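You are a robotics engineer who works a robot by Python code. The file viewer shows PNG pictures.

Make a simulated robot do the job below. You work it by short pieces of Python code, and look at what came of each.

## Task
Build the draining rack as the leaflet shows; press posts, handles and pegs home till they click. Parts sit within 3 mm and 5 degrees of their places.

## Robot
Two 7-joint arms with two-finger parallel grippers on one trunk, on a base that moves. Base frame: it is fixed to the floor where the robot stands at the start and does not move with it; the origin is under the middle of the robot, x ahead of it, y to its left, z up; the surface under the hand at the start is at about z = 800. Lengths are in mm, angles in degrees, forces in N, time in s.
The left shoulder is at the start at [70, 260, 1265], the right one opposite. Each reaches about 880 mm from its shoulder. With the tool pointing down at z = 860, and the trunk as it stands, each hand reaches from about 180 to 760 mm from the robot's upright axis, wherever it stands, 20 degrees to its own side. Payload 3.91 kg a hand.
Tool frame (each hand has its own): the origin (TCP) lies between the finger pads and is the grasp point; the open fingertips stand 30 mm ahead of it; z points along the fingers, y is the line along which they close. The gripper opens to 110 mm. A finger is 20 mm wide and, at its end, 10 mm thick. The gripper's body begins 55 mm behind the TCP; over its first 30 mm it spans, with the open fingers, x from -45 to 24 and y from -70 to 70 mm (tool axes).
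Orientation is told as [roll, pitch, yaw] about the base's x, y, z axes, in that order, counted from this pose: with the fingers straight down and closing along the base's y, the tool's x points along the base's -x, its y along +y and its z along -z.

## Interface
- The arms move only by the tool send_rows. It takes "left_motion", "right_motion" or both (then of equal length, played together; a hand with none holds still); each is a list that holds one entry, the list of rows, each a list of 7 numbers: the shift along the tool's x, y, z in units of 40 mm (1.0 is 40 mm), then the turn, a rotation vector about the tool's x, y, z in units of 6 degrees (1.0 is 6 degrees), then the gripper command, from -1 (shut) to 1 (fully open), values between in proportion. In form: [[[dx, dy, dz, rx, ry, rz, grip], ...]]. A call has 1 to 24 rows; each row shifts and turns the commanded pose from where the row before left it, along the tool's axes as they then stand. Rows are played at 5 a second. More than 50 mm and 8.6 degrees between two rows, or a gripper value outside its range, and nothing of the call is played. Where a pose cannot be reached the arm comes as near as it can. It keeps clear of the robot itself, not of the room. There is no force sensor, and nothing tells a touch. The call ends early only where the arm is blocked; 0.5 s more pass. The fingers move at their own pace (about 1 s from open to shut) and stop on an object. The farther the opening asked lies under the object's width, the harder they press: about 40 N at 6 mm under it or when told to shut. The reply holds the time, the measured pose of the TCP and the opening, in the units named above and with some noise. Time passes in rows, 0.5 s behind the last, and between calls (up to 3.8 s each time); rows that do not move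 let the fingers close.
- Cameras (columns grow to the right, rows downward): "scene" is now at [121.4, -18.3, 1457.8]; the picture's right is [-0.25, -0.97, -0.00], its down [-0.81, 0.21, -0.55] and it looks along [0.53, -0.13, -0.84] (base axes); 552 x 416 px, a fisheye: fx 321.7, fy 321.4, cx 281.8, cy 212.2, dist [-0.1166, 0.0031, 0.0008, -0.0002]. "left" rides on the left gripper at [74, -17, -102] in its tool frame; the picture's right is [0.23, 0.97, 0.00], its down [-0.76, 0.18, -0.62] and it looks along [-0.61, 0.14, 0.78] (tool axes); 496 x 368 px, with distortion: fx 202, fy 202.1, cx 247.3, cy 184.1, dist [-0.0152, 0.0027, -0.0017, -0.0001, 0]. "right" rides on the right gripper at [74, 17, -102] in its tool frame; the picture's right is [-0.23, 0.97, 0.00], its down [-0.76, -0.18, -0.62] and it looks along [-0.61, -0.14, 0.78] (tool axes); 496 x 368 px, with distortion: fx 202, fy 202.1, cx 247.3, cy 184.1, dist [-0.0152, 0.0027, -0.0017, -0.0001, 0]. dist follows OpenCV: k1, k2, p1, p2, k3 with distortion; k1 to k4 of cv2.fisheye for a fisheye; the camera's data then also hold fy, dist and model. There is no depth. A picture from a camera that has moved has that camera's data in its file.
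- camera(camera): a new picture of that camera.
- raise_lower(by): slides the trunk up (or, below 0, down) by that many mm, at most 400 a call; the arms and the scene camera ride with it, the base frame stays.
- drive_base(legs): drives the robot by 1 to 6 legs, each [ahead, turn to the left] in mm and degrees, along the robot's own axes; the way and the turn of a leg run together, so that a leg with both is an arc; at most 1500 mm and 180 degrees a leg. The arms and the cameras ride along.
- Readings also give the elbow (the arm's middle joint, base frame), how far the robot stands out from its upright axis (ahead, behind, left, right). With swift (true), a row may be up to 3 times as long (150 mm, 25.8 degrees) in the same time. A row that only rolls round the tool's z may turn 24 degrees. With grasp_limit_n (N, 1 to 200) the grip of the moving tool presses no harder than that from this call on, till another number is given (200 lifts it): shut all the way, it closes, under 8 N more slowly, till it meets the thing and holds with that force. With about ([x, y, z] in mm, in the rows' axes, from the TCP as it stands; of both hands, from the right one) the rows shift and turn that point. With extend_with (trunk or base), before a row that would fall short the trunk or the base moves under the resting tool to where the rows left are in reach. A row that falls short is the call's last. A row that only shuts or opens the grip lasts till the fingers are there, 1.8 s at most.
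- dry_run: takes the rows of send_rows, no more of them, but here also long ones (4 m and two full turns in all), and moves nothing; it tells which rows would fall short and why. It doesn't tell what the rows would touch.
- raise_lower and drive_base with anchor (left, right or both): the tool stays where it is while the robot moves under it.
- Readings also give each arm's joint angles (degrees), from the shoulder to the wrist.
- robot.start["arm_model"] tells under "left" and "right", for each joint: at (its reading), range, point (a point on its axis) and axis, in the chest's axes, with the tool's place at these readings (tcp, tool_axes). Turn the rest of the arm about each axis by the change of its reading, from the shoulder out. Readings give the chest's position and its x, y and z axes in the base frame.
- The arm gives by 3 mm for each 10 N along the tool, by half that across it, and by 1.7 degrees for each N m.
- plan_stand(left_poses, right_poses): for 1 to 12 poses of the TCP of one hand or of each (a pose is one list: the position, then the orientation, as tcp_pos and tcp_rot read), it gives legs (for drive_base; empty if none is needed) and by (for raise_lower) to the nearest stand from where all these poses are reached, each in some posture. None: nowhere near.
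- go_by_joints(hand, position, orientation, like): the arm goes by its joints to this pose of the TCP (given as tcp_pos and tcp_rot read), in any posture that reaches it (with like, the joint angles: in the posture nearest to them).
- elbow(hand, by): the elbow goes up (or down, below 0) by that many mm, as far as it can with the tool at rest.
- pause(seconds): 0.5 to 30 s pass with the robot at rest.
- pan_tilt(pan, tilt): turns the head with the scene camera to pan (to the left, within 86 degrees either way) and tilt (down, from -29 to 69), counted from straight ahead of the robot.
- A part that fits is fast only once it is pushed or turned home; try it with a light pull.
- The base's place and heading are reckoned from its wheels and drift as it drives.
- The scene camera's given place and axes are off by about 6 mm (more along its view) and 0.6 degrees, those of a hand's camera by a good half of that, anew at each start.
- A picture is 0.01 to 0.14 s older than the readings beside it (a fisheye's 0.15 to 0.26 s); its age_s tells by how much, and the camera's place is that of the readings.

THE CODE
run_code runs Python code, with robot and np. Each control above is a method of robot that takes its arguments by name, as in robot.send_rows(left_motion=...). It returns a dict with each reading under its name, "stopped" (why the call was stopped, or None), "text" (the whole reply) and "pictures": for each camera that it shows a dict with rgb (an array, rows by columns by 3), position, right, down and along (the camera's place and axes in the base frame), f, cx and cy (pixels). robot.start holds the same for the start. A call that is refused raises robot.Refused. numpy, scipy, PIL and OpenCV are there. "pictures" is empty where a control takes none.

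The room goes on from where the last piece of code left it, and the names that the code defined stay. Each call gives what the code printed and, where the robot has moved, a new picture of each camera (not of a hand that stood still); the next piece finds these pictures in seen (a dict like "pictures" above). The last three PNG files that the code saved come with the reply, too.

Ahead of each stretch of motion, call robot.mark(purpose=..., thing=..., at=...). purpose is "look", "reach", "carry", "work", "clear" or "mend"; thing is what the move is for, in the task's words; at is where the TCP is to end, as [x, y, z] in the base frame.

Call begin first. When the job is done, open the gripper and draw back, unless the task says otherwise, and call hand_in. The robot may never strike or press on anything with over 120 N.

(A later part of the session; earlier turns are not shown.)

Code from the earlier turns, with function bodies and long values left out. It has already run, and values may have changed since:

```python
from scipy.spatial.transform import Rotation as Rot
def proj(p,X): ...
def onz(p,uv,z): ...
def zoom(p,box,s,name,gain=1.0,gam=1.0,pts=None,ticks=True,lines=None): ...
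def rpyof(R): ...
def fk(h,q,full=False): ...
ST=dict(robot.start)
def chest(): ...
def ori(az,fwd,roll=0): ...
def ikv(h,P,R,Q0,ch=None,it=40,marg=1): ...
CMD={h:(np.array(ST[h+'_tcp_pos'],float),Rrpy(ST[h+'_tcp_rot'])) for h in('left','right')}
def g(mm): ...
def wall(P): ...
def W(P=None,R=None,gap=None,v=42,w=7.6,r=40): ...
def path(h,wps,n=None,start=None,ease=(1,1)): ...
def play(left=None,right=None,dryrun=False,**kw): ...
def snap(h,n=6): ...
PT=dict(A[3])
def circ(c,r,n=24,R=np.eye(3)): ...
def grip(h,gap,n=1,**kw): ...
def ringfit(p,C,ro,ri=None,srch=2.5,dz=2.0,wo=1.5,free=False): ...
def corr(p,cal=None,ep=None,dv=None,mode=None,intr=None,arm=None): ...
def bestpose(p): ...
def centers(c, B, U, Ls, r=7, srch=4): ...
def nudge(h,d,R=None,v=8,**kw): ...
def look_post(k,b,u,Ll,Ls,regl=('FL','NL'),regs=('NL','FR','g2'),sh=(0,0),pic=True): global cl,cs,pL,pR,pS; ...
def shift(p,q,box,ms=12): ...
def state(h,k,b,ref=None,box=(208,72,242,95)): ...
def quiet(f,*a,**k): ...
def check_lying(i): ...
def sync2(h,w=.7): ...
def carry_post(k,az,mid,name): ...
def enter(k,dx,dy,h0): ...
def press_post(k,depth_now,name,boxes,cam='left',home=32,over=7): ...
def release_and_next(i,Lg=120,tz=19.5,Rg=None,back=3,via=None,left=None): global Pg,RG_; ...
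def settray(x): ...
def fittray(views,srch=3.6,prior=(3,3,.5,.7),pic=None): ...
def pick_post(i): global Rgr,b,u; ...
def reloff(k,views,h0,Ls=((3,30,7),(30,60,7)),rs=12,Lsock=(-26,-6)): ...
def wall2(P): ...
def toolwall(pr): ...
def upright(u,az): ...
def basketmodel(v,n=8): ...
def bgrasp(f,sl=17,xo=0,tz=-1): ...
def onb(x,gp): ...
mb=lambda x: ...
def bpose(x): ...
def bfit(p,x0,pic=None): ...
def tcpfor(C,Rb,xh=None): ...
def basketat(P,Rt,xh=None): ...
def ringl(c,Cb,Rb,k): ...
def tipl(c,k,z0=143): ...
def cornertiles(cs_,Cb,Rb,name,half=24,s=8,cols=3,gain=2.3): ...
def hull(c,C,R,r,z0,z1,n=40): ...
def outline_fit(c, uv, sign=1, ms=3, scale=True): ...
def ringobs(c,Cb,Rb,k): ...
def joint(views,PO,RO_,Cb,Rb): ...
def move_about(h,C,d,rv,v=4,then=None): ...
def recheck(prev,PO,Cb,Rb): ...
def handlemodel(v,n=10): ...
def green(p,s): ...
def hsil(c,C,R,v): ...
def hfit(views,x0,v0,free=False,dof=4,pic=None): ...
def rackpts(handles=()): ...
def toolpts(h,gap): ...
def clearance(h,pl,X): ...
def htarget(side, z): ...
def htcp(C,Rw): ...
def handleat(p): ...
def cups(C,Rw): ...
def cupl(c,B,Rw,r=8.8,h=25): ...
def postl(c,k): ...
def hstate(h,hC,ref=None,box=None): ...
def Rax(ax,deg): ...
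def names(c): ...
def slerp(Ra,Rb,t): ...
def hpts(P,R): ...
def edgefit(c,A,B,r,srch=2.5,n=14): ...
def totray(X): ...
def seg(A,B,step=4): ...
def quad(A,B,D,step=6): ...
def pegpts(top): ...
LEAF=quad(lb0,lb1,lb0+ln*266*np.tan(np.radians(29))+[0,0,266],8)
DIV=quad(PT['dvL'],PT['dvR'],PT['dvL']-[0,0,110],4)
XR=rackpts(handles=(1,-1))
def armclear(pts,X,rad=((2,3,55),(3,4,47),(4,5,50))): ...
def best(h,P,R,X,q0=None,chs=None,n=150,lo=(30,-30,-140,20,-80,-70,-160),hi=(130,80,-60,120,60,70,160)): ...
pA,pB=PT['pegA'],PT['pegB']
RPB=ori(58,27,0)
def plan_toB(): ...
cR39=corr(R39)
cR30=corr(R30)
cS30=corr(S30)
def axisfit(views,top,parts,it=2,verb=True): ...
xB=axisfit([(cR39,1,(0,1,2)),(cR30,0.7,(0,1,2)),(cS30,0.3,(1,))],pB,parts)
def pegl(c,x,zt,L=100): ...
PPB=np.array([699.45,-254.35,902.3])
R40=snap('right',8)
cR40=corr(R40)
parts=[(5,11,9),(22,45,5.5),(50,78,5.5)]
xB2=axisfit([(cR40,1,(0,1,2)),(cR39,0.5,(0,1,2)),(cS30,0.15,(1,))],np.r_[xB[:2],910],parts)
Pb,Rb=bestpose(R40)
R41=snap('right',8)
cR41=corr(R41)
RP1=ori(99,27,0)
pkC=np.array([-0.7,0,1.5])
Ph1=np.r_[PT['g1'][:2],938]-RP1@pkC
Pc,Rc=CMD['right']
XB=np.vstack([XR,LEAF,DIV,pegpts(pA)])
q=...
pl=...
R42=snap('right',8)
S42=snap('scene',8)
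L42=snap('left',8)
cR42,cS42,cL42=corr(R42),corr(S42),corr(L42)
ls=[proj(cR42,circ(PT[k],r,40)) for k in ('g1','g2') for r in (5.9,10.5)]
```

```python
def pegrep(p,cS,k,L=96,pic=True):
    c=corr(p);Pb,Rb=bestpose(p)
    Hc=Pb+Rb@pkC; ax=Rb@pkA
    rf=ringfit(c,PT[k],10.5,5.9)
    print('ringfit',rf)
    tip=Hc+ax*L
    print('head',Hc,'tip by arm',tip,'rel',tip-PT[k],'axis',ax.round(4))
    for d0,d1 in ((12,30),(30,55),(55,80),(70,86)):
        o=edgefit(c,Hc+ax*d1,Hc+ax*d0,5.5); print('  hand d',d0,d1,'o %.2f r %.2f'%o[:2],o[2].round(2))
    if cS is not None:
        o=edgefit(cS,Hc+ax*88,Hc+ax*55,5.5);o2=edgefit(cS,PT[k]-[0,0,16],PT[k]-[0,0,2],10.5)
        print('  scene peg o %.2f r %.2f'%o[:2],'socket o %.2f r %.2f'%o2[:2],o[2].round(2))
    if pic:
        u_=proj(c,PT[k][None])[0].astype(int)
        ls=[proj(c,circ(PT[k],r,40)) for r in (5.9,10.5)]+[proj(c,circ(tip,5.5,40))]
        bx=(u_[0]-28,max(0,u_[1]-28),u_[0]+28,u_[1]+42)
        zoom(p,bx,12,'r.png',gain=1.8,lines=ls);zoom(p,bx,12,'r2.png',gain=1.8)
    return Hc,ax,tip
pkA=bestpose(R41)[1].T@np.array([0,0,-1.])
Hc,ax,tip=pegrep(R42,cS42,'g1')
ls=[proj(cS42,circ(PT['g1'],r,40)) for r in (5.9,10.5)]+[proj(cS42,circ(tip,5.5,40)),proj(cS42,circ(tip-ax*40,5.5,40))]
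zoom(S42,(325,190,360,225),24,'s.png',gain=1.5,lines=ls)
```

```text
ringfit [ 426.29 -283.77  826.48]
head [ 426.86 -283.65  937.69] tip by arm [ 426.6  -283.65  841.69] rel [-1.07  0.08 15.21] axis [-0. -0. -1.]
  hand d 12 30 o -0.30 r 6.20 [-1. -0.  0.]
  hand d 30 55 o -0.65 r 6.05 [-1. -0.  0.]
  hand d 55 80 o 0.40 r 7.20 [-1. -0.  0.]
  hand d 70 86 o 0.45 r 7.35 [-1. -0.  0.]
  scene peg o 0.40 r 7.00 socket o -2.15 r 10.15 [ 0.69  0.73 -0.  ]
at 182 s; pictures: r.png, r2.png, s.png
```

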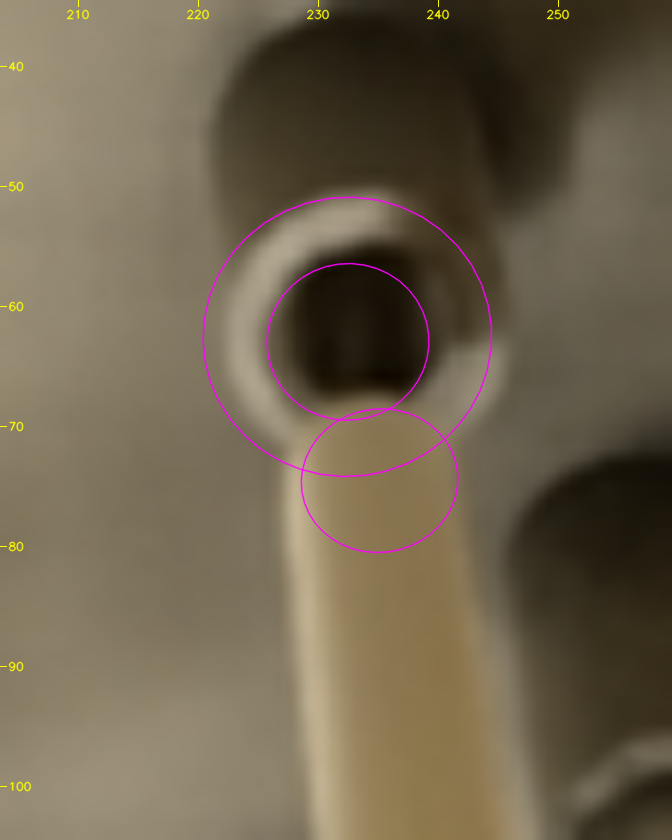

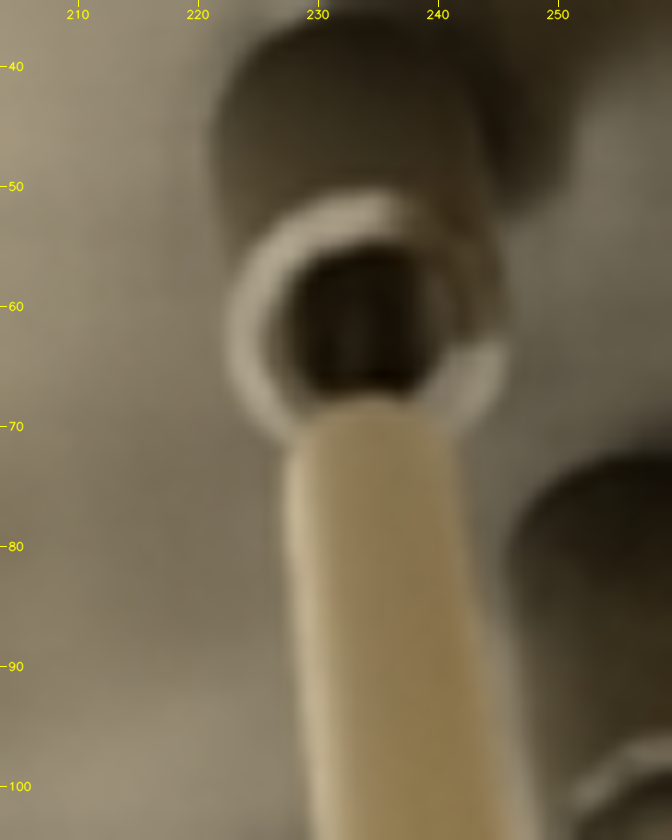

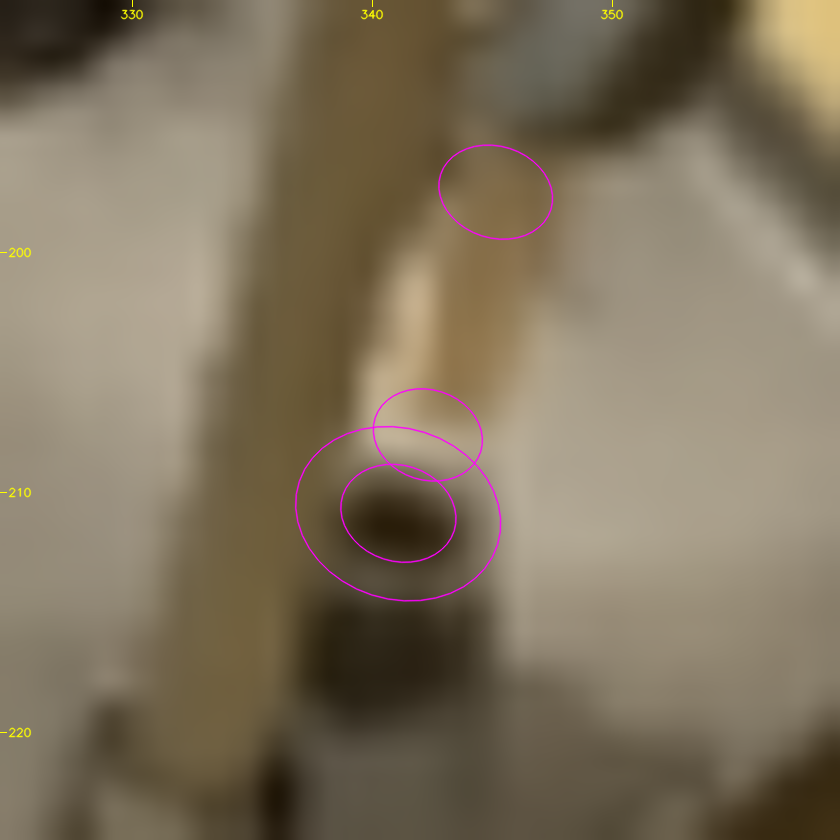

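```python
robot.mark(purpose='carry',thing='first peg',at=(CMD['right'][0]-[0.7,0.4,21]).tolist())
Pc,Rc=CMD['right']
play(right=path('right',[W(Pc+[-0.7,-0.4,-9],Rc,v=8,r=2),W(Pc+[-0.7,-0.4,-21],Rc,v=5)]))
def pstate(k,ref=None,L=96):
    p=snap('right',8);Pb,Rb=bestpose(p)
    tip=Pb+Rb@(pkC+pkA*L);tcmd=CMD['right'][0]+CMD['right'][1]@(pkC+pkA*L)
    s='in %.1f cmd %.1f give tcp %s best %s'%(PT[k][2]-tip[2],PT[k][2]-tcmd[2],(np.array(ST['right_tcp_pos'])-CMD['right'][0]).round(1),(Pb-CMD['right'][0]).round(1))
    s+=' rot %s gap %.1f'%(np.degrees(Rot.from_matrix(Rb@CMD['right'][1].T).as_rotvec()).round(2),ST['right_finger_gap'])
    if ref is not None: s+=' head slip px %s'%(shift(ref,p,(234,160,258,192),ms=8),)
    print(s);return p
R43=pstate('g1',R42)
zoom(R43,(190,30,300,200),5,'r.png',gain=1.7)
```

```text
right 6 rows; cmd [ 427.2 -285.4  918. ] err [0.6 0.2 3.7] [-0.14  0.25 -0.26] gap 16.6 q [  83   59 -101  101  -60   17   32] elbow [ 245 -514 1233] wall 143 chest z 1265.3
in 2.4 cmd 5.5 give tcp [0.6 0.2 3.7] best [0.4 0.2 3.1] rot [-0.05  0.18 -0.21] gap 16.6 head slip px (array([-0.28, -0.16]), 0.97)
at 183 s; pictures: scene, right, r.png
```

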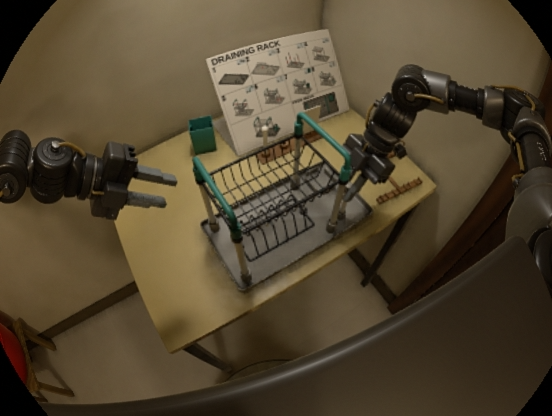

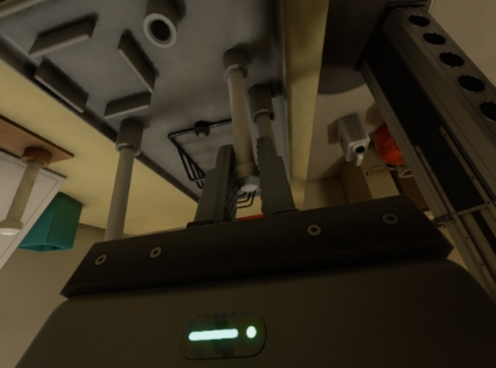

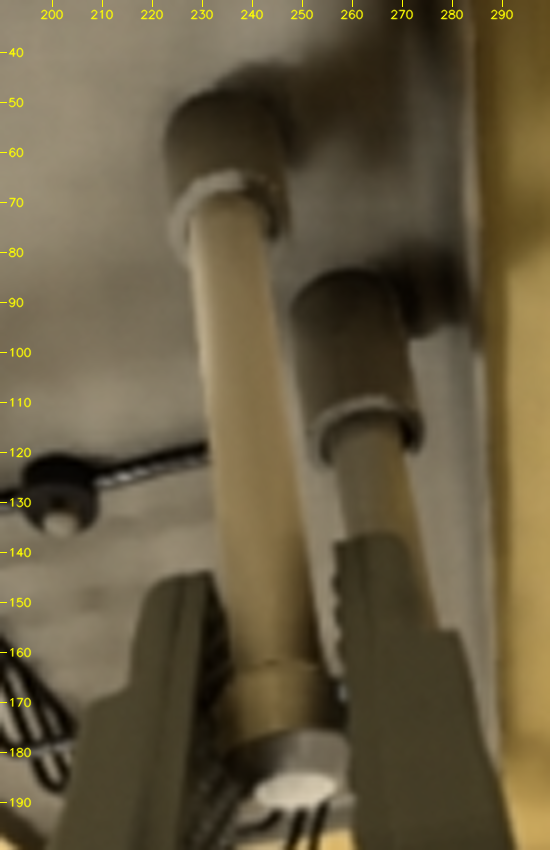

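```python
Hc,ax,tip=pegrep(R43,None,'g1')
print('shaft shift low',shift(R42,R43,(228,88,246,130),ms=5))
q=np.array(ST['right_joint angles'],float)
print('fk',fk('right',q)[0] if False else '', ST['chest position'])
```

```text
ringfit [ 426.46 -284.82  826.48]
head [ 427.37 -283.98  920.09] tip by arm [ 427.13 -283.86  824.09] rel [-0.53 -0.13 -2.4 ] axis [-0.  0. -1.]
  hand d 12 30 o -0.55 r 6.35 [-1. -0.  0.]
  hand d 30 55 o 0.50 r 7.20 [-1. -0.  0.]
  hand d 55 80 o 0.55 r 7.35 [-1. -0.  0.]
  hand d 70 86 o -0.55 r 6.35 [-1. -0.  0.]
shaft shift low (array([-0.06, -1.3 ]), 0.56)
fk  [-20.5, 67.9, 1265.3]
at 183 s; pictures: r.png, r2.png
```

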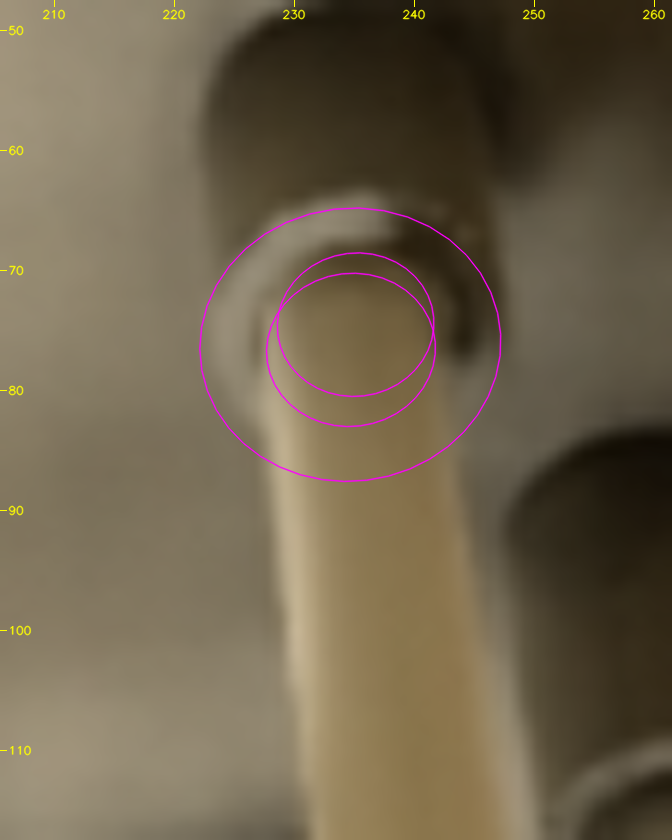

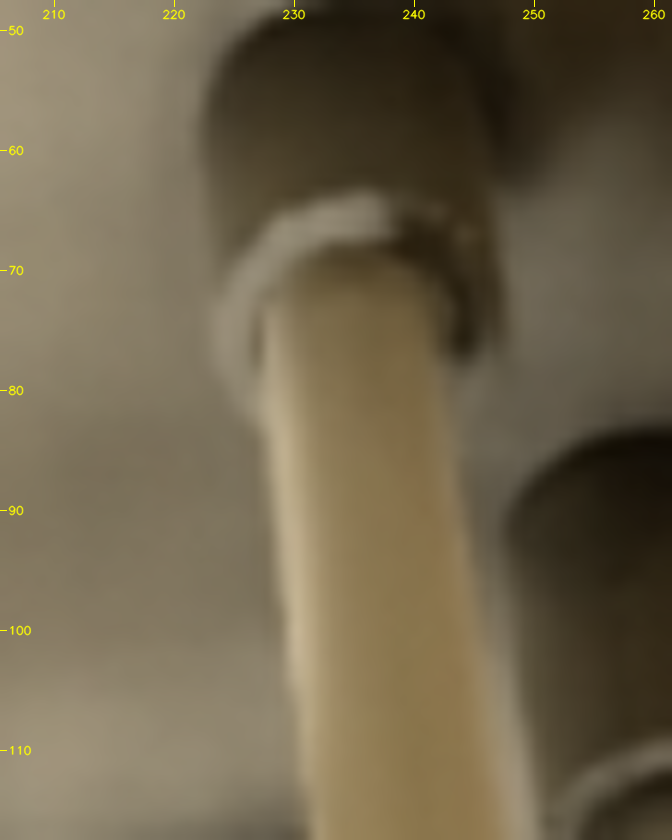

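```python
robot.mark(purpose='work',thing='first peg',at=(CMD['right'][0]-[0.9,0.6,15]).tolist())
Pc,Rc=CMD['right']
play(right=path('right',[W(Pc+[-0.9,-0.6,-3],Rc,v=3,r=1),W(Pc+[-0.9,-0.6,-9],Rc,v=4)]))
R44=pstate('g1',R43)
zoom(R44,(190,30,300,200),5,'r.png',gain=1.7)
```

```text
right 5 rows; cmd [ 426.3 -286.   909. ] err [1.4 1.2 1.1] [-0.14  0.25 -0.26] gap 16.6 q [  82   59 -102  101  -59   16   31] elbow [ 244 -512 1227] wall 145 chest z 1265.3
in 14.1 cmd 14.5 give tcp [1.4 1.2 1.1] best [0.8 0.9 0.4] rot [-0.06  0.24 -0.22] gap 16.6 head slip px (array([-0.03, -0.16]), 0.98)
at 185 s; pictures: scene, right, r.png
```

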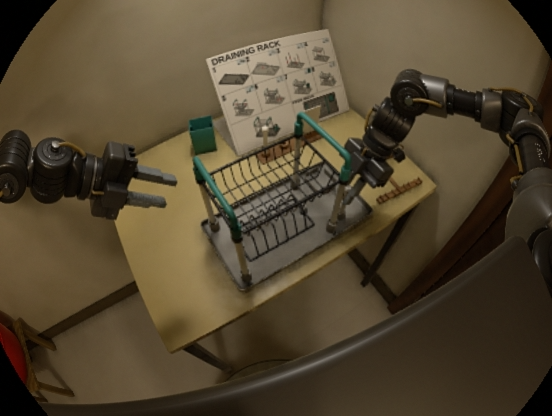

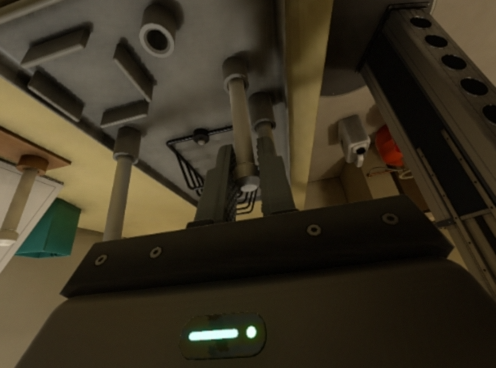

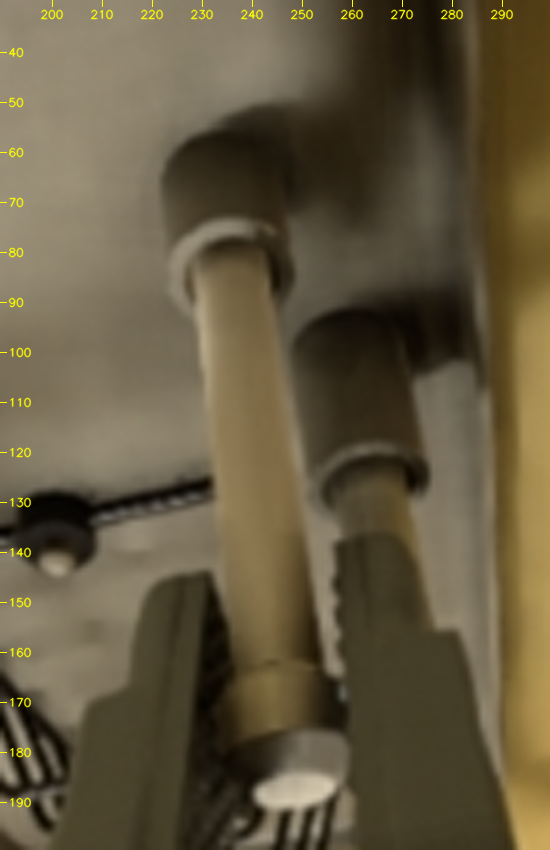

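```python
azv=np.array([np.cos(np.radians(99)),np.sin(np.radians(99)),0])
Pc,Rc=CMD['right']
play(right=path('right',[W(Pc+[0,0,-6],Rc,v=4,r=1),W(Pc+[0,0,-15]+1.6*azv,Rc,v=4)]))
R45=pstate('g1',R44)
zoom(R45,(190,30,300,200),5,'r.png',gain=1.7)
```

```text
right 6 rows; cmd [ 426.  -284.4  894. ] err [-0.1  0.5  7.9] [-0.1  -0.02  0.  ] gap 16.6 q [  81   58 -102  100  -58   15   30] elbow [ 249 -510 1222] wall 147 chest z 1264.7
in 21.9 cmd 29.5 give tcp [-0.1  0.5  7.9] best [-0.1  0.4  7.5] rot [-0.02 -0.1  -0.04] gap 16.6 head slip px (array([-0.07, -0.09]), 0.99)
at 186 s; pictures: scene, right, r.png
```

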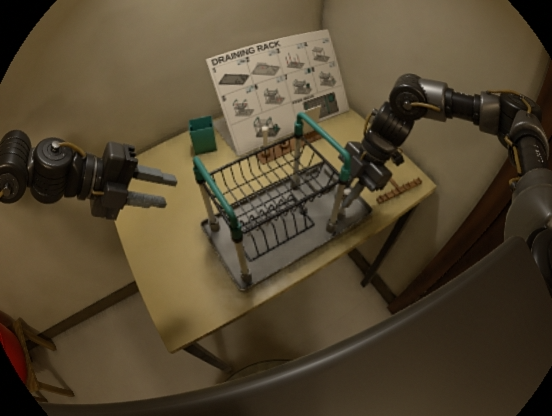

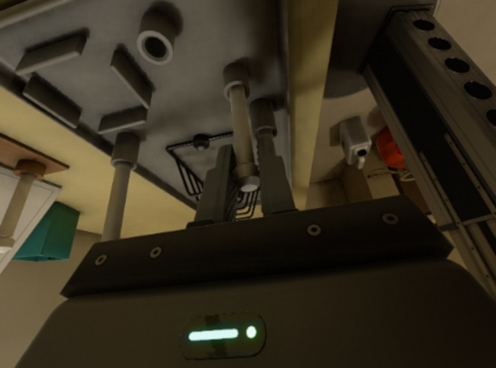

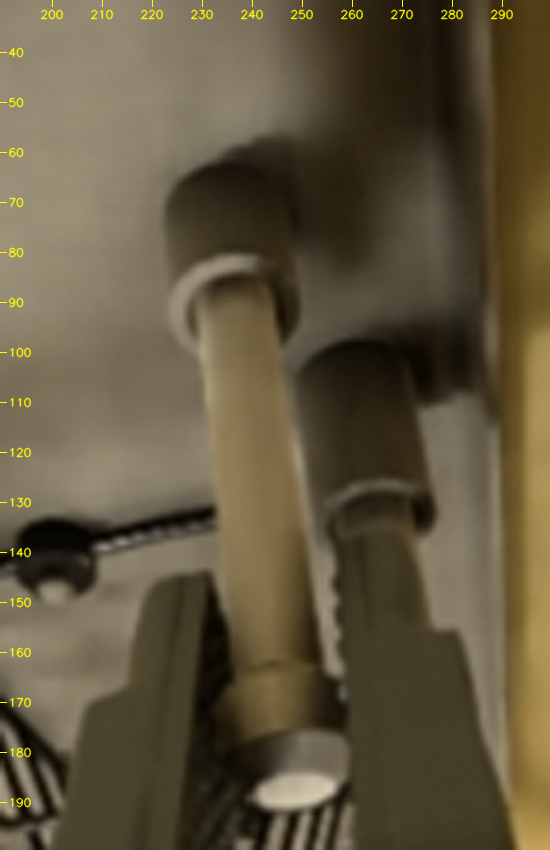

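```python
nudge('right',np.array([0,0,-3.5])+0.6*azv,v=3)
R46=pstate('g1',R45)
print('socket px',shift(R45,R46,(220,60,252,100),ms=6))
robot.mark(purpose='work',thing='first peg',at=(CMD['right'][0]+[0,0,14.5]).tolist())
nudge('right',np.array([0,0,14.5])-1.9*azv,v=5)
R47=pstate('g1',R46)
print('socket px vs pressed',shift(R45,R47,(220,60,252,100),ms=8),'g2 px',shift(R45,R47,(132,25,180,68),ms=8),'table thing',shift(R45,R47,(0,140,60,185),ms=12))
zoom(R47,(190,30,300,200),5,'r.png',gain=1.7)
```

```text
right 3 rows; cmd [ 425.9 -283.8  890.5] err [ 0.6  1.6 11.1] [ 0.03 -0.18 -0.09] gap 16.6 q [  81   58 -102  100  -58   15   30] elbow [ 250 -510 1222] wall 147 chest z 1264.7
in 22.8 cmd 33.0 give tcp [ 0.6  1.6 11.1] best [ 0.5  1.2 10.2] rot [ 0.08 -0.19 -0.08] gap 16.6 head slip px (array([0.03, 0.24]), 0.99)
socket px (array([ 0.77, -1.89]), 0.99)
right 5 rows; cmd [ 426.2 -285.7  905. ] err [ 1.1 -0.2 -1.9] [ 0.07  0.19 -0.11] gap 16.6 q [  81   59 -101  100  -58   16   31] elbow [ 251 -515 1225] wall 141 chest z 1264.5
in 19.9 cmd 18.5 give tcp [ 1.1 -0.2 -1.9] best [ 0.1 -0.6 -1.4] rot [ 0.07  0.07 -0.11] gap 16.6 head slip px (array([-0.07, -0.14]), 0.99)
socket px vs pressed (array([ 0.61, -0.18]), 0.99) g2 px (array([1.03, 0.55]), 0.99) table thing (array([ 1.05, -0.9 ]), 0.99)
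at 189 s; pictures: scene, r.png
```

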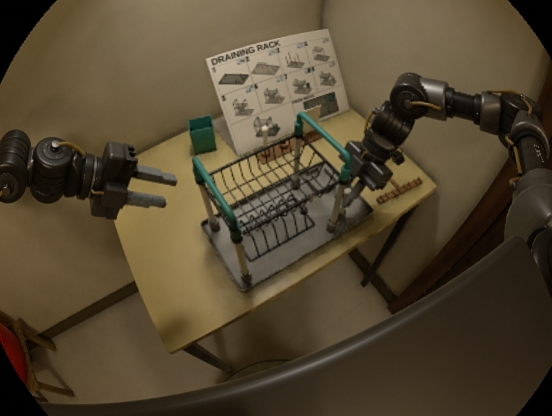

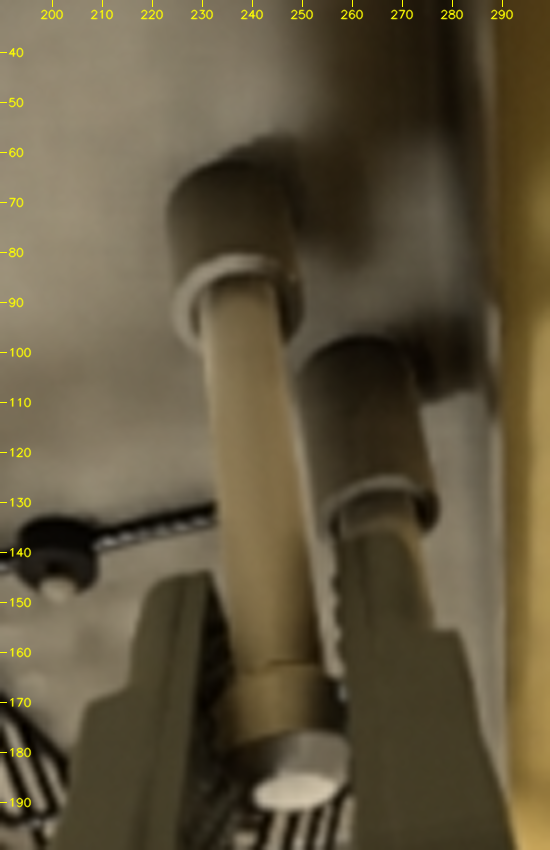

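```python
xA=axisfit([(cR41,1,(1,2)),(cR39,0.7,(2,)),(cR42,0.6,(0,1,2)),(cR30,0.5,(0,1,2)),(cS30,0.15,(1,))],np.r_[689.5,-195,910],parts)
RPA=ori(60,27,0); PPA=np.r_[xA[:2]+xA[2:]*0.5,902.3]
peg1=pegpts(np.r_[PT['g1'][:2],908.5])
XB=np.vstack([XR,LEAF,DIV,pegpts(np.r_[xA[:2],910]),peg1])
Pc,Rc=CMD['right'];Pn=Pc+[0.6,0,-3]
st=(Pn-Rc[:,2]*50,Rc,g(34))
pl=path('right',[W([560,-320,985],slerp(Rc,RPA,0.4),r=70),W(PPA-RPA[:,2]*55+[0,-16,14],slerp(Rc,RPA,0.95),r=20),W(PPA-RPA[:,2]*50,RPA,v=25)],start=st)
q=np.array(ST['right_joint angles'],float)[None]
for p,c_2 in zip(pl,clearance('right',pl,XB)):
    q,e,pts=ikv('right',p[0],p[1],q,chest())
    print(p[0].round(), np.round(rpyof(p[1])),c_2,q.round(),e.round(1),armclear(pts[0],XB),round(min(wall(a) for a in pts[0,2:])))
```

```text
[ 687.87 -197.19    0.22    0.11] ['right d22-45 o0.1 r5.7', 'right d50-78 o0.1 r5.6', 'right d50-78 o-0.3 r5.6', 'right d5-11 o-0.1 r8.6', 'right d22-45 o-0.1 r5.7', 'right d50-78 o-0.1 r5.7', 'right d5-11 o-0.4 r8.6', 'right d22-45 o-0.3 r5.6', 'right d50-78 o0.0 r5.3', 'scene d22-45 o-0.2 r7.5']
[ 445. -309.  951.] [  0. -27.  97.] (16, 54) [[  87.   60. -100.   98.  -64.   20.   30.]] [0.] [305, 176, 122] 140
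[ 473. -312.  959.] [  0. -27.  94.] (28, 56) [[  88.   58. -100.   93.  -65.   22.   31.]] [0.] [296, 185, 132] 147
[ 509. -315.  970.] [ -0. -27.  90.] (59, 61) [[  89.   54. -100.   85.  -66.   24.   33.]] [0.] [285, 195, 143] 158
[ 545. -311.  976.] [  0. -27.  85.] (67, 58) [[ 90.  50. -99.  78. -65.  24.  35.]] [0.] [269, 198, 147] 173
[ 581. -300.  979.] [ -0. -27.  79.] (51, 47) [[ 89.  45. -99.  71. -65.  24.  39.]] [0.] [250, 193, 141] 191
[ 613. -281.  976.] [  0. -27.  74.] (48, 29) [[ 89.  40. -98.  65. -63.  23.  43.]] [0.] [228, 179, 127] 212
[ 642. -259.  971.] [  0. -27.  68.] (58, 36) [[ 87.  35. -97.  59. -62.  22.  48.]] [0.] [205, 163, 113] 236
[ 670. -237.  965.] [  0. -27.  63.] (36, 51) [[ 87.  30. -97.  53. -60.  20.  52.]] [0.] [180, 148, 102] 264
[ 676. -223.  953.] [ -0. -27.  61.] (20, 48) [[ 85.  28. -96.  52. -59.  18.  55.]] [0.] [166, 132, 88] 273
[ 677. -217.  947.] [  0. -27.  60.] (14, 44) [[ 84.  28. -96.  52. -58.  17.  56.]] [0.] [161, 124, 80] 276
at 189 s; pictures: none, as the robot has not moved
```

```python
robot.mark(purpose='clear',thing='first peg',at=(Pn-Rc[:,2]*62).tolist())
nudge('right',[0.6,0,-3],v=5)
Pc,Rc=CMD['right']
play(right=[(Pc,Rc,g(34))]+[(Pc-Rc[:,2]*d,Rc,g(34)) for d in (15,42,62)])
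PPA=np.array([688.5,-196,902.3])
robot.mark(purpose='reach',thing='second peg',at=PPA.tolist())
pl=path('right',[W([572,-326,985],slerp(Rc,RPA,0.4),r=70),W(PPA-RPA[:,2]*58+[0,-16,14],slerp(Rc,RPA,0.95),r=20),W(PPA-RPA[:,2]*52,RPA,v=25)])
print(np.min(clearance('right',pl,XB),0))
play(right=pl)
R48=snap('right',8); cR48=corr(R48); S48=snap('scene',8); cS48=corr(S48)
xA2=axisfit([(cR48,1,(0,1,2)),(cR41,0.6,(1,2)),(cR42,0.4,(0,1,2)),(cS30,0.2,(1,))],np.r_[688.5,-196,910],parts)
zoom(R48,(190,10,320,200),5,'r.png',gain=1.7,lines=pegl(cR48,xA2,910))
zoom(S48,(290,140,390,240),8,'s.png',gain=1.5)
```

```text
right 2 rows; cmd [ 426.8 -285.7  902. ] err [-0.2 -0.4 -1.3] [ 0.06  0.28 -0.16] gap 16.6 q [  81   59 -101  100  -58   16   30] elbow [ 249 -511 1222] wall 145 chest z 1264.6
right 4 rows; cmd [ 431.2 -313.5  957.3] err [0.8 0.2 2.8] [ 0.06  0.28 -0.16] gap 34.3 q [  90   62 -102  101  -65   22   30] elbow [ 232 -524 1256] wall 135 chest z 1260.9
[15 36]
right 10 rows; cmd [ 676.7 -216.4  948.6] err [0.9 0.2 0.7] [0.04 0.08 0.05] gap 34.3 q [ 84  27 -95  51 -59  18  55] elbow [ 382 -355 1225] wall 280 chest z 1263.9
[ 687.76 -198.1     0.16    0.82] ['right d5-11 o-0.0 r8.8', 'right d22-45 o-0.2 r5.6', 'right d50-78 o-0.1 r5.4', 'right d22-45 o0.3 r5.7', 'right d50-78 o0.2 r5.6', 'right d5-11 o-1.2 r10.2', 'right d22-45 o0.2 r5.7', 'right d50-78 o0.1 r5.7', 'scene d22-45 o-0.1 r7.4']
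at 193 s; pictures: scene, right, r.png, s.png
```

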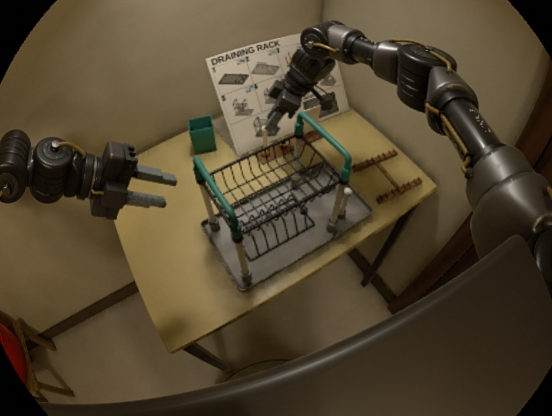

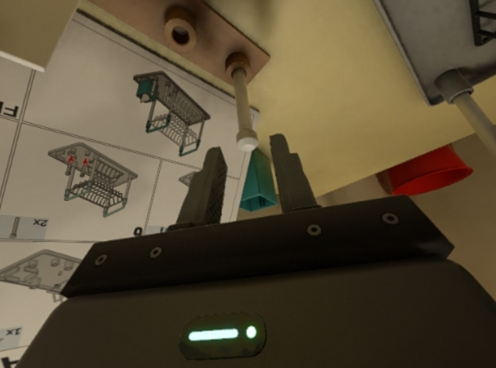

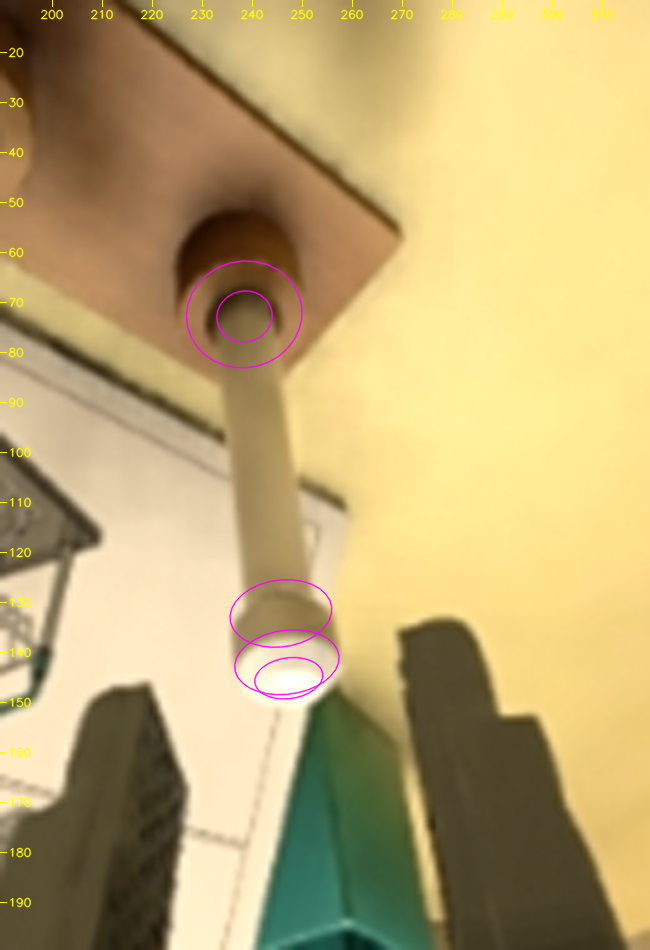

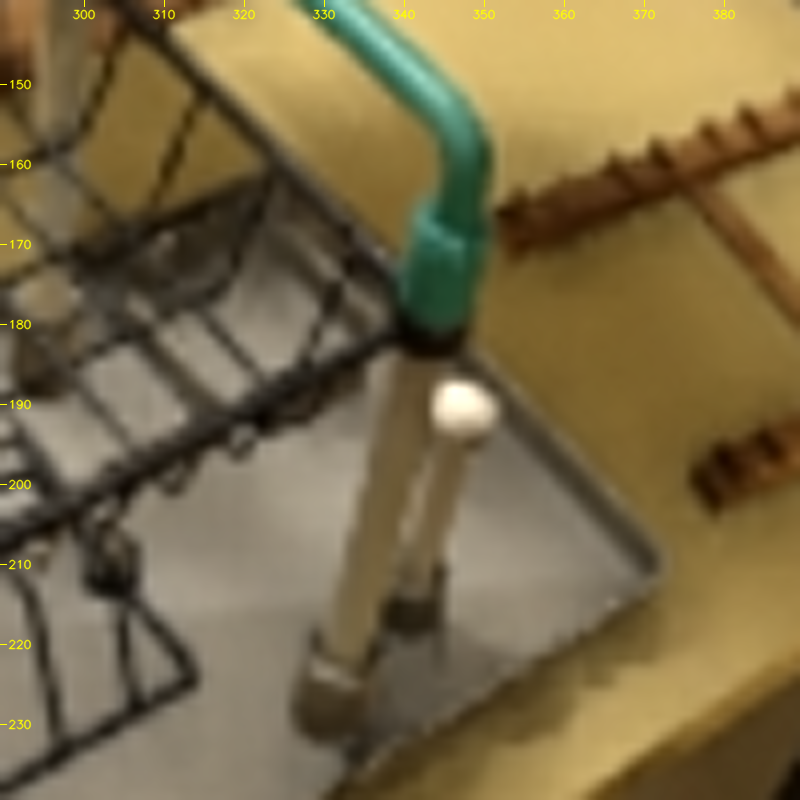

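```python
print('B collar',onz(cR39,(239.4,71.9),820),'B head',onz(cR39,(248,144.8),910),'true',xB2[:2])
print('A collar',onz(cR48,(237.9,72.4),820),'A head',onz(cR48,(247.2,146.3),910),'B collar in R48',onz(cR48,(180.2,35.2),820))
hA=(onz(cR48,(237.9,72.4),820)+onz(cR48,(247.2,146.3),910)).ravel()/2
hB=(onz(cR39,(239.4,71.9),820)+onz(cR39,(248,144.8),910)).ravel()/2
PPA=np.r_[hA[:2]+(xB2[:2]-hB[:2]),902.3]; print(PPA)
assert np.linalg.norm(PPA[:2]-[688.5,-196])<3
robot.mark(purpose='reach',thing='second peg',at=PPA.tolist())
play(right=path('right',[W(PPA,RPA,v=22)]))
R49=snap('right',8); cR49=corr(R49)
xA3=axisfit([(cR49,1,(0,1,2)),(cR48,0.5,(0,1,2)),(cR42,0.15,(1,2))],np.r_[PPA[:2],910],parts)
Pb,Rb=bestpose(R49); print('tcp',R49['tcp'][0],Pb,'head in tool',Rb.T@(np.r_[xA3[:2],902]-Pb), 'vs first peg px',shift(R40,R49,(230,158,262,194),ms=8))
zoom(R49,(190,10,320,200),5,'r.png',gain=1.7,lines=pegl(cR49,xA3,910))
```

```text
B collar [[ 699.02 -254.36  820.  ]] B head [[ 699.98 -254.54  910.  ]] true [ 699.27 -253.79]
A collar [[ 688.75 -196.98  820.  ]] A head [[ 688.73 -197.09  910.  ]] B collar in R48 [[ 698.85 -255.43  820.  ]]
[ 688.51 -196.38  902.3 ]
right 4 rows; cmd [ 688.5 -196.4  902.3] err [-1.2 -0.6  0.8] [0.04 0.08 0.05] gap 34.3 q [ 80  22 -97  42 -55  20  53] elbow [ 394 -317 1200] wall 316 chest z 1263.9
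[ 689.68 -194.89    0.32   -0.42] ['right d5-11 o0.2 r9.2', 'right d22-45 o-0.1 r5.9', 'right d50-78 o0.0 r5.7', 'right d5-11 o-0.3 r9.0', 'right d22-45 o-0.3 r5.7', 'right d50-78 o-0.1 r5.5', 'right d22-45 o-0.4 r5.8', 'right d50-78 o-0.4 r5.8']
tcp [ 687.3 -197.   903.1] [ 687.46 -196.57  903.23] head in tool [-1.72 -1.09  2.26] vs first peg px (array([-0.74, -0.65]), 0.31)
at 195 s; pictures: scene, right, r.png
```

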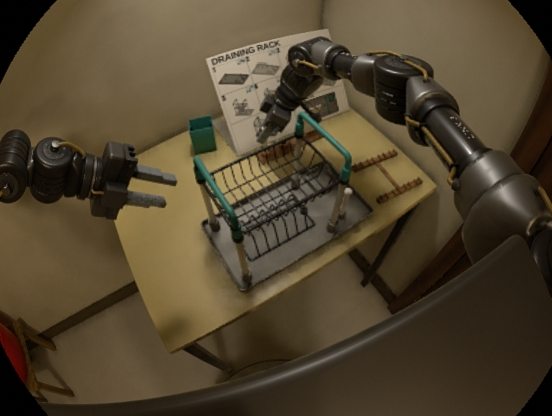

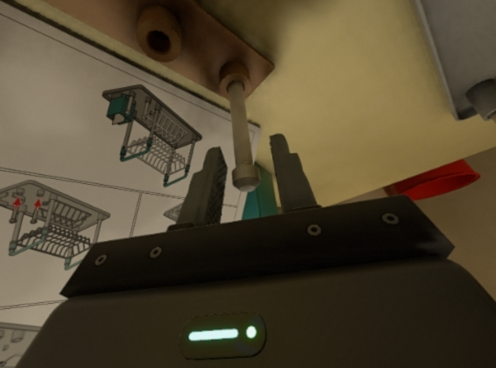

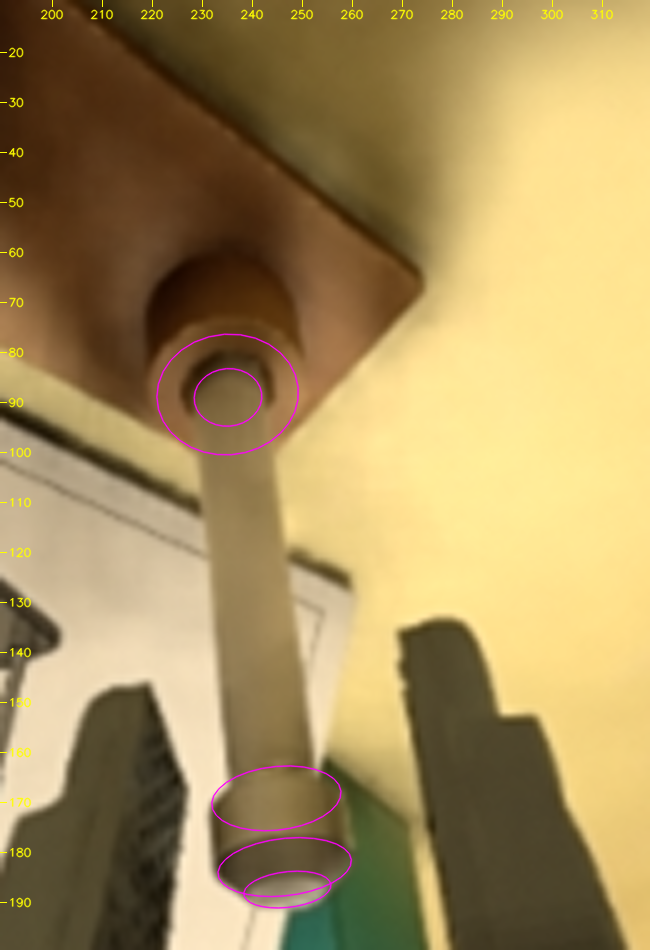

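```python
grip('right',0)
R50=snap('right',8); cR50=corr(R50)
pkC=np.array([-1.3,0,2.0]); pkA=bestpose(R50)[1].T@np.array([0,0,-1.])
RP2=ori(64,27,0)
Ph2=np.r_[PT['g2'][:2]+[-1.0,-0.6],935]-RP2@pkC
Pc,Rc=CMD['right']
XB=np.vstack([XR,LEAF,DIV,peg1])
pl=path('right',[W(Pc+[0,0,55],Rc,v=20,r=18),W([630,-310,962],slerp(Rc,RP2,0.6),r=60,v=38),W(Ph2+[22,-4,16],RP2,r=14,v=36),W(Ph2,RP2,v=14)])
cl_=clearance('right',pl,XB);print(cl_)
assert np.min(cl_)>20
robot.mark(purpose='carry',thing='second peg',at=(Ph2-[0,0,34]).tolist())
play(right=pl)
R51=snap('right',8); S51=snap('scene',8); cS51=corr(S51)
Hc,ax,tip=pegrep(R51,cS51,'g2',L=96.5)
ls=[proj(cS51,circ(PT['g2'],r,40)) for r in (5.9,10.5)]+[proj(cS51,circ(tip,5.5,40)),proj(cS51,circ(tip-ax*40,5.5,40))]
zoom(S51,(325,165,365,205),20,'s.png',gain=1.5,lines=ls)
```

```text
right gap 16.5 tcp [688.4, -196.0, 903.7] [0.1, -27.0, 60.0] err [-0.1  0.4  1.4] None
[(58, 44), (65, 44), (76, 45), (87, 46), (67, 48), (64, 44), (81, 45), (75, 54), (77, 54), (73, 53), (53, 50), (44, 47), (39, 46)]
right 13 rows; cmd [ 472.5 -325.6  936.2] err [-0.4  0.3  0.3] [ 0.07  0.36 -0.12] gap 16.5 q [ 79  65 -92 102 -56   7  60] elbow [ 209 -533 1227] wall 130 chest z 1263.5
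ringfit [ 472.58 -324.6   826.48]
head [ 473.34 -323.98  935.03] tip by arm [ 472.84 -324.05  838.54] rel [-1.52 -0.9  12.05] axis [-0.01 -0.   -1.  ]
  hand d 12 30 o -0.40 r 6.10 [-0.82  0.57  0.  ]
  hand d 30 55 o -0.50 r 6.10 [-0.82  0.57  0.  ]
  hand d 55 80 o -1.20 r 5.90 [-0.82  0.57  0.  ]
  hand d 70 86 o -1.15 r 5.95 [-0.82  0.57  0.  ]
  scene peg o -1.10 r 4.20 socket o 1.00 r 9.10 [ 0.68  0.73 -0.  ]
at 199 s; pictures: scene, right, r.png, r2.png, s.png
```

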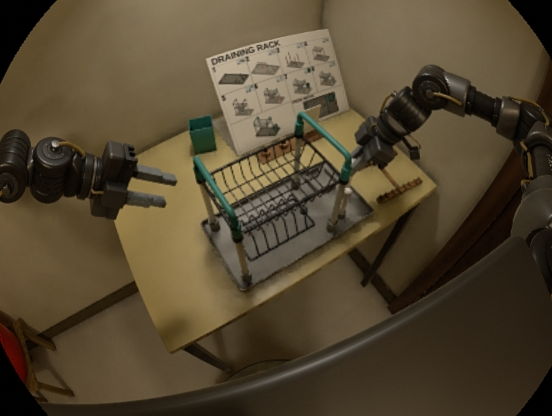

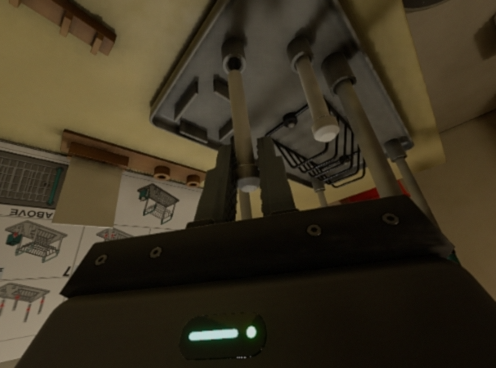

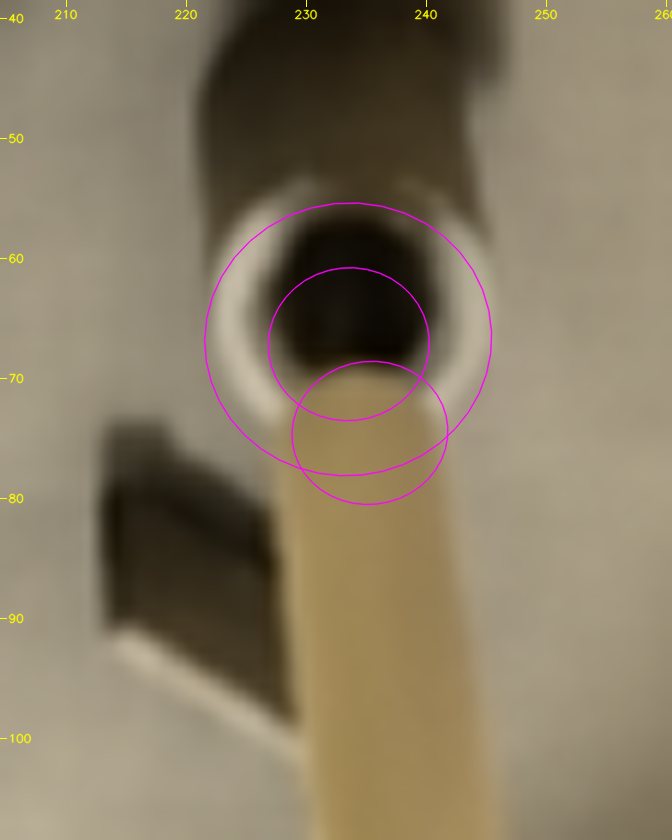

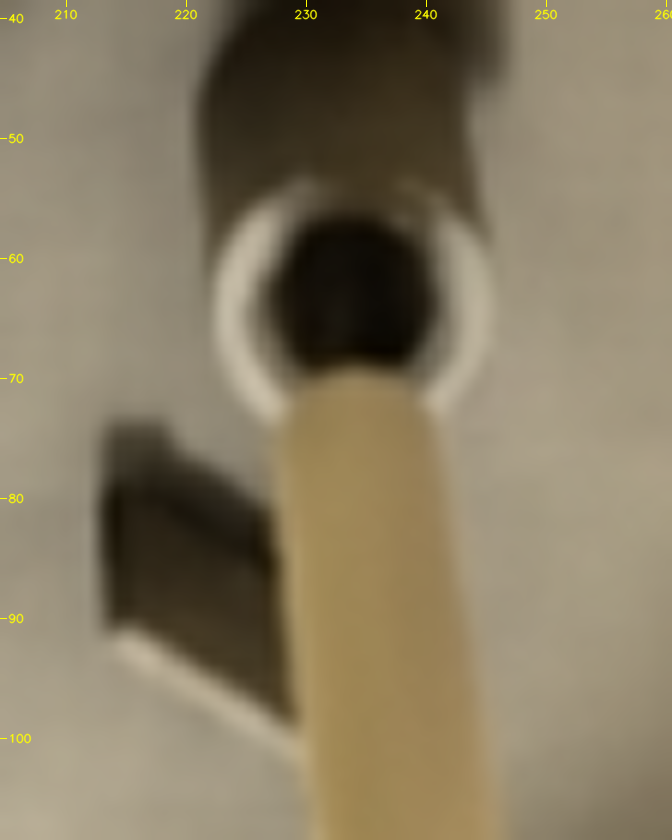

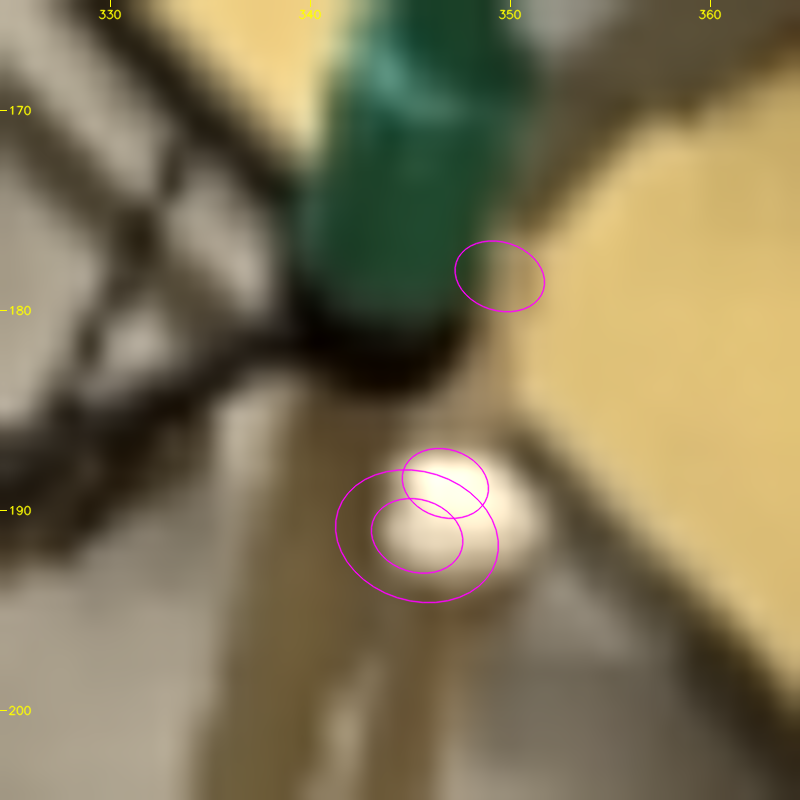

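```python
Pc,Rc=CMD['right']
robot.mark(purpose='carry',thing='second peg',at=(Pc-[1.4,0.6,19]).tolist())
play(right=path('right',[W(Pc+[-1.4,-0.6,-7],Rc,v=7,r=2),W(Pc+[-1.4,-0.6,-19],Rc,v=5)]))
R52=pstate('g2',R51)
zoom(R52,(200,40,280,130),9,'r.png',gain=1.7)
```

```text
right 6 rows; cmd [ 471.1 -326.2  917.2] err [1.  0.2 1.9] [ 0.16  0.32 -0.12] gap 16.5 q [ 76  65 -92 100 -54   6  58] elbow [ 212 -533 1217] wall 130 chest z 1263.5
in 5.0 cmd 6.5 give tcp [1.  0.2 1.9] best [0.5 0.1 1.5] rot [ 0.11  0.22 -0.07] gap 16.5 head slip px (array([-0.12,  0.2 ]), 0.96)
at 200 s; pictures: scene, right, r.png
```

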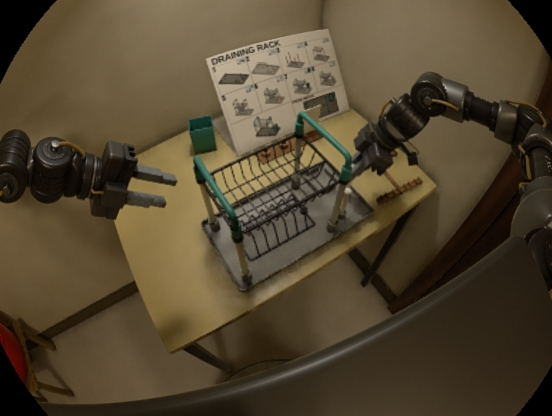

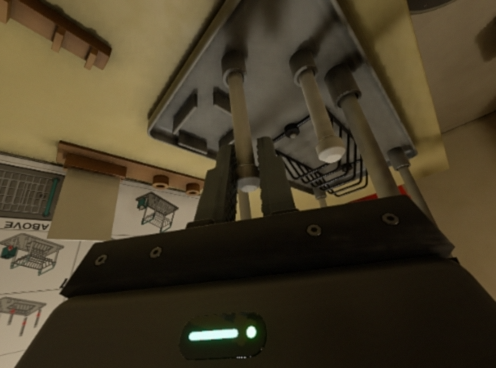

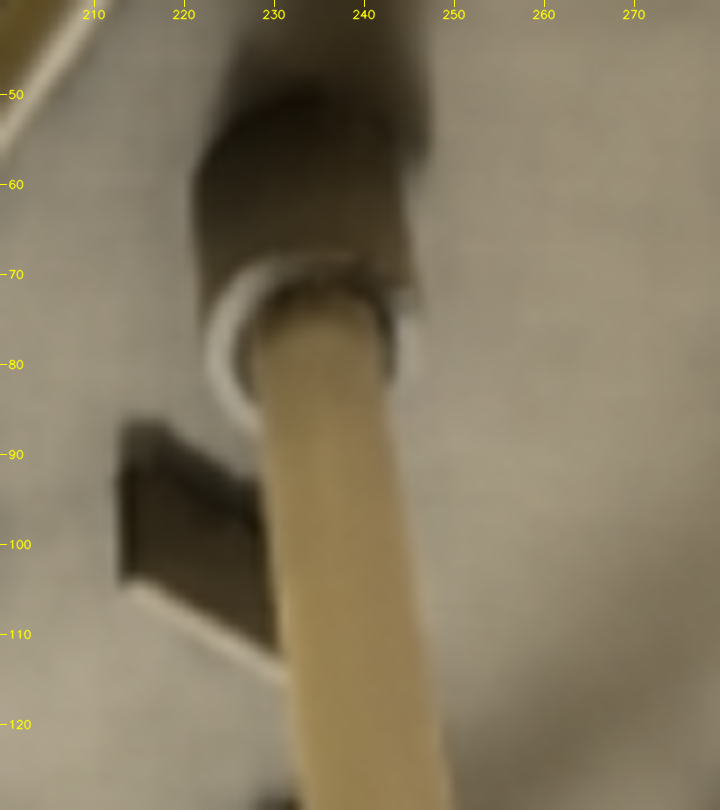

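```python
azv=np.array([np.cos(np.radians(64)),np.sin(np.radians(64)),0])
Pc,Rc=CMD['right']
robot.mark(purpose='work',thing='second peg',at=(Pc-[0,0,17]).tolist())
play(right=path('right',[W(Pc+[0.3,0.2,-15],Rc,v=5,r=1),W(Pc+[0.3,0.2,-26]+1.6*azv,Rc,v=4)]))
R53=pstate('g2',R52)
zoom(R53,(190,30,300,200),5,'r.png',gain=1.7)
```

```text
right 8 rows; cmd [ 472.1 -324.6  891.2] err [-0.1  0.1 11. ] [-0.12 -0.24 -0.34] gap 16.5 q [ 74  64 -92  99 -51   5  57] elbow [ 216 -528 1209] wall 134 chest z 1264.8
in 22.7 cmd 32.5 give tcp [-0.1  0.1 11. ] best [-0.6  0.2  9.8] rot [-0.1  -0.33 -0.25] gap 16.5 head slip px (array([-0.08,  0.14]), 1.0)
at 202 s; pictures: scene, right, r.png
```

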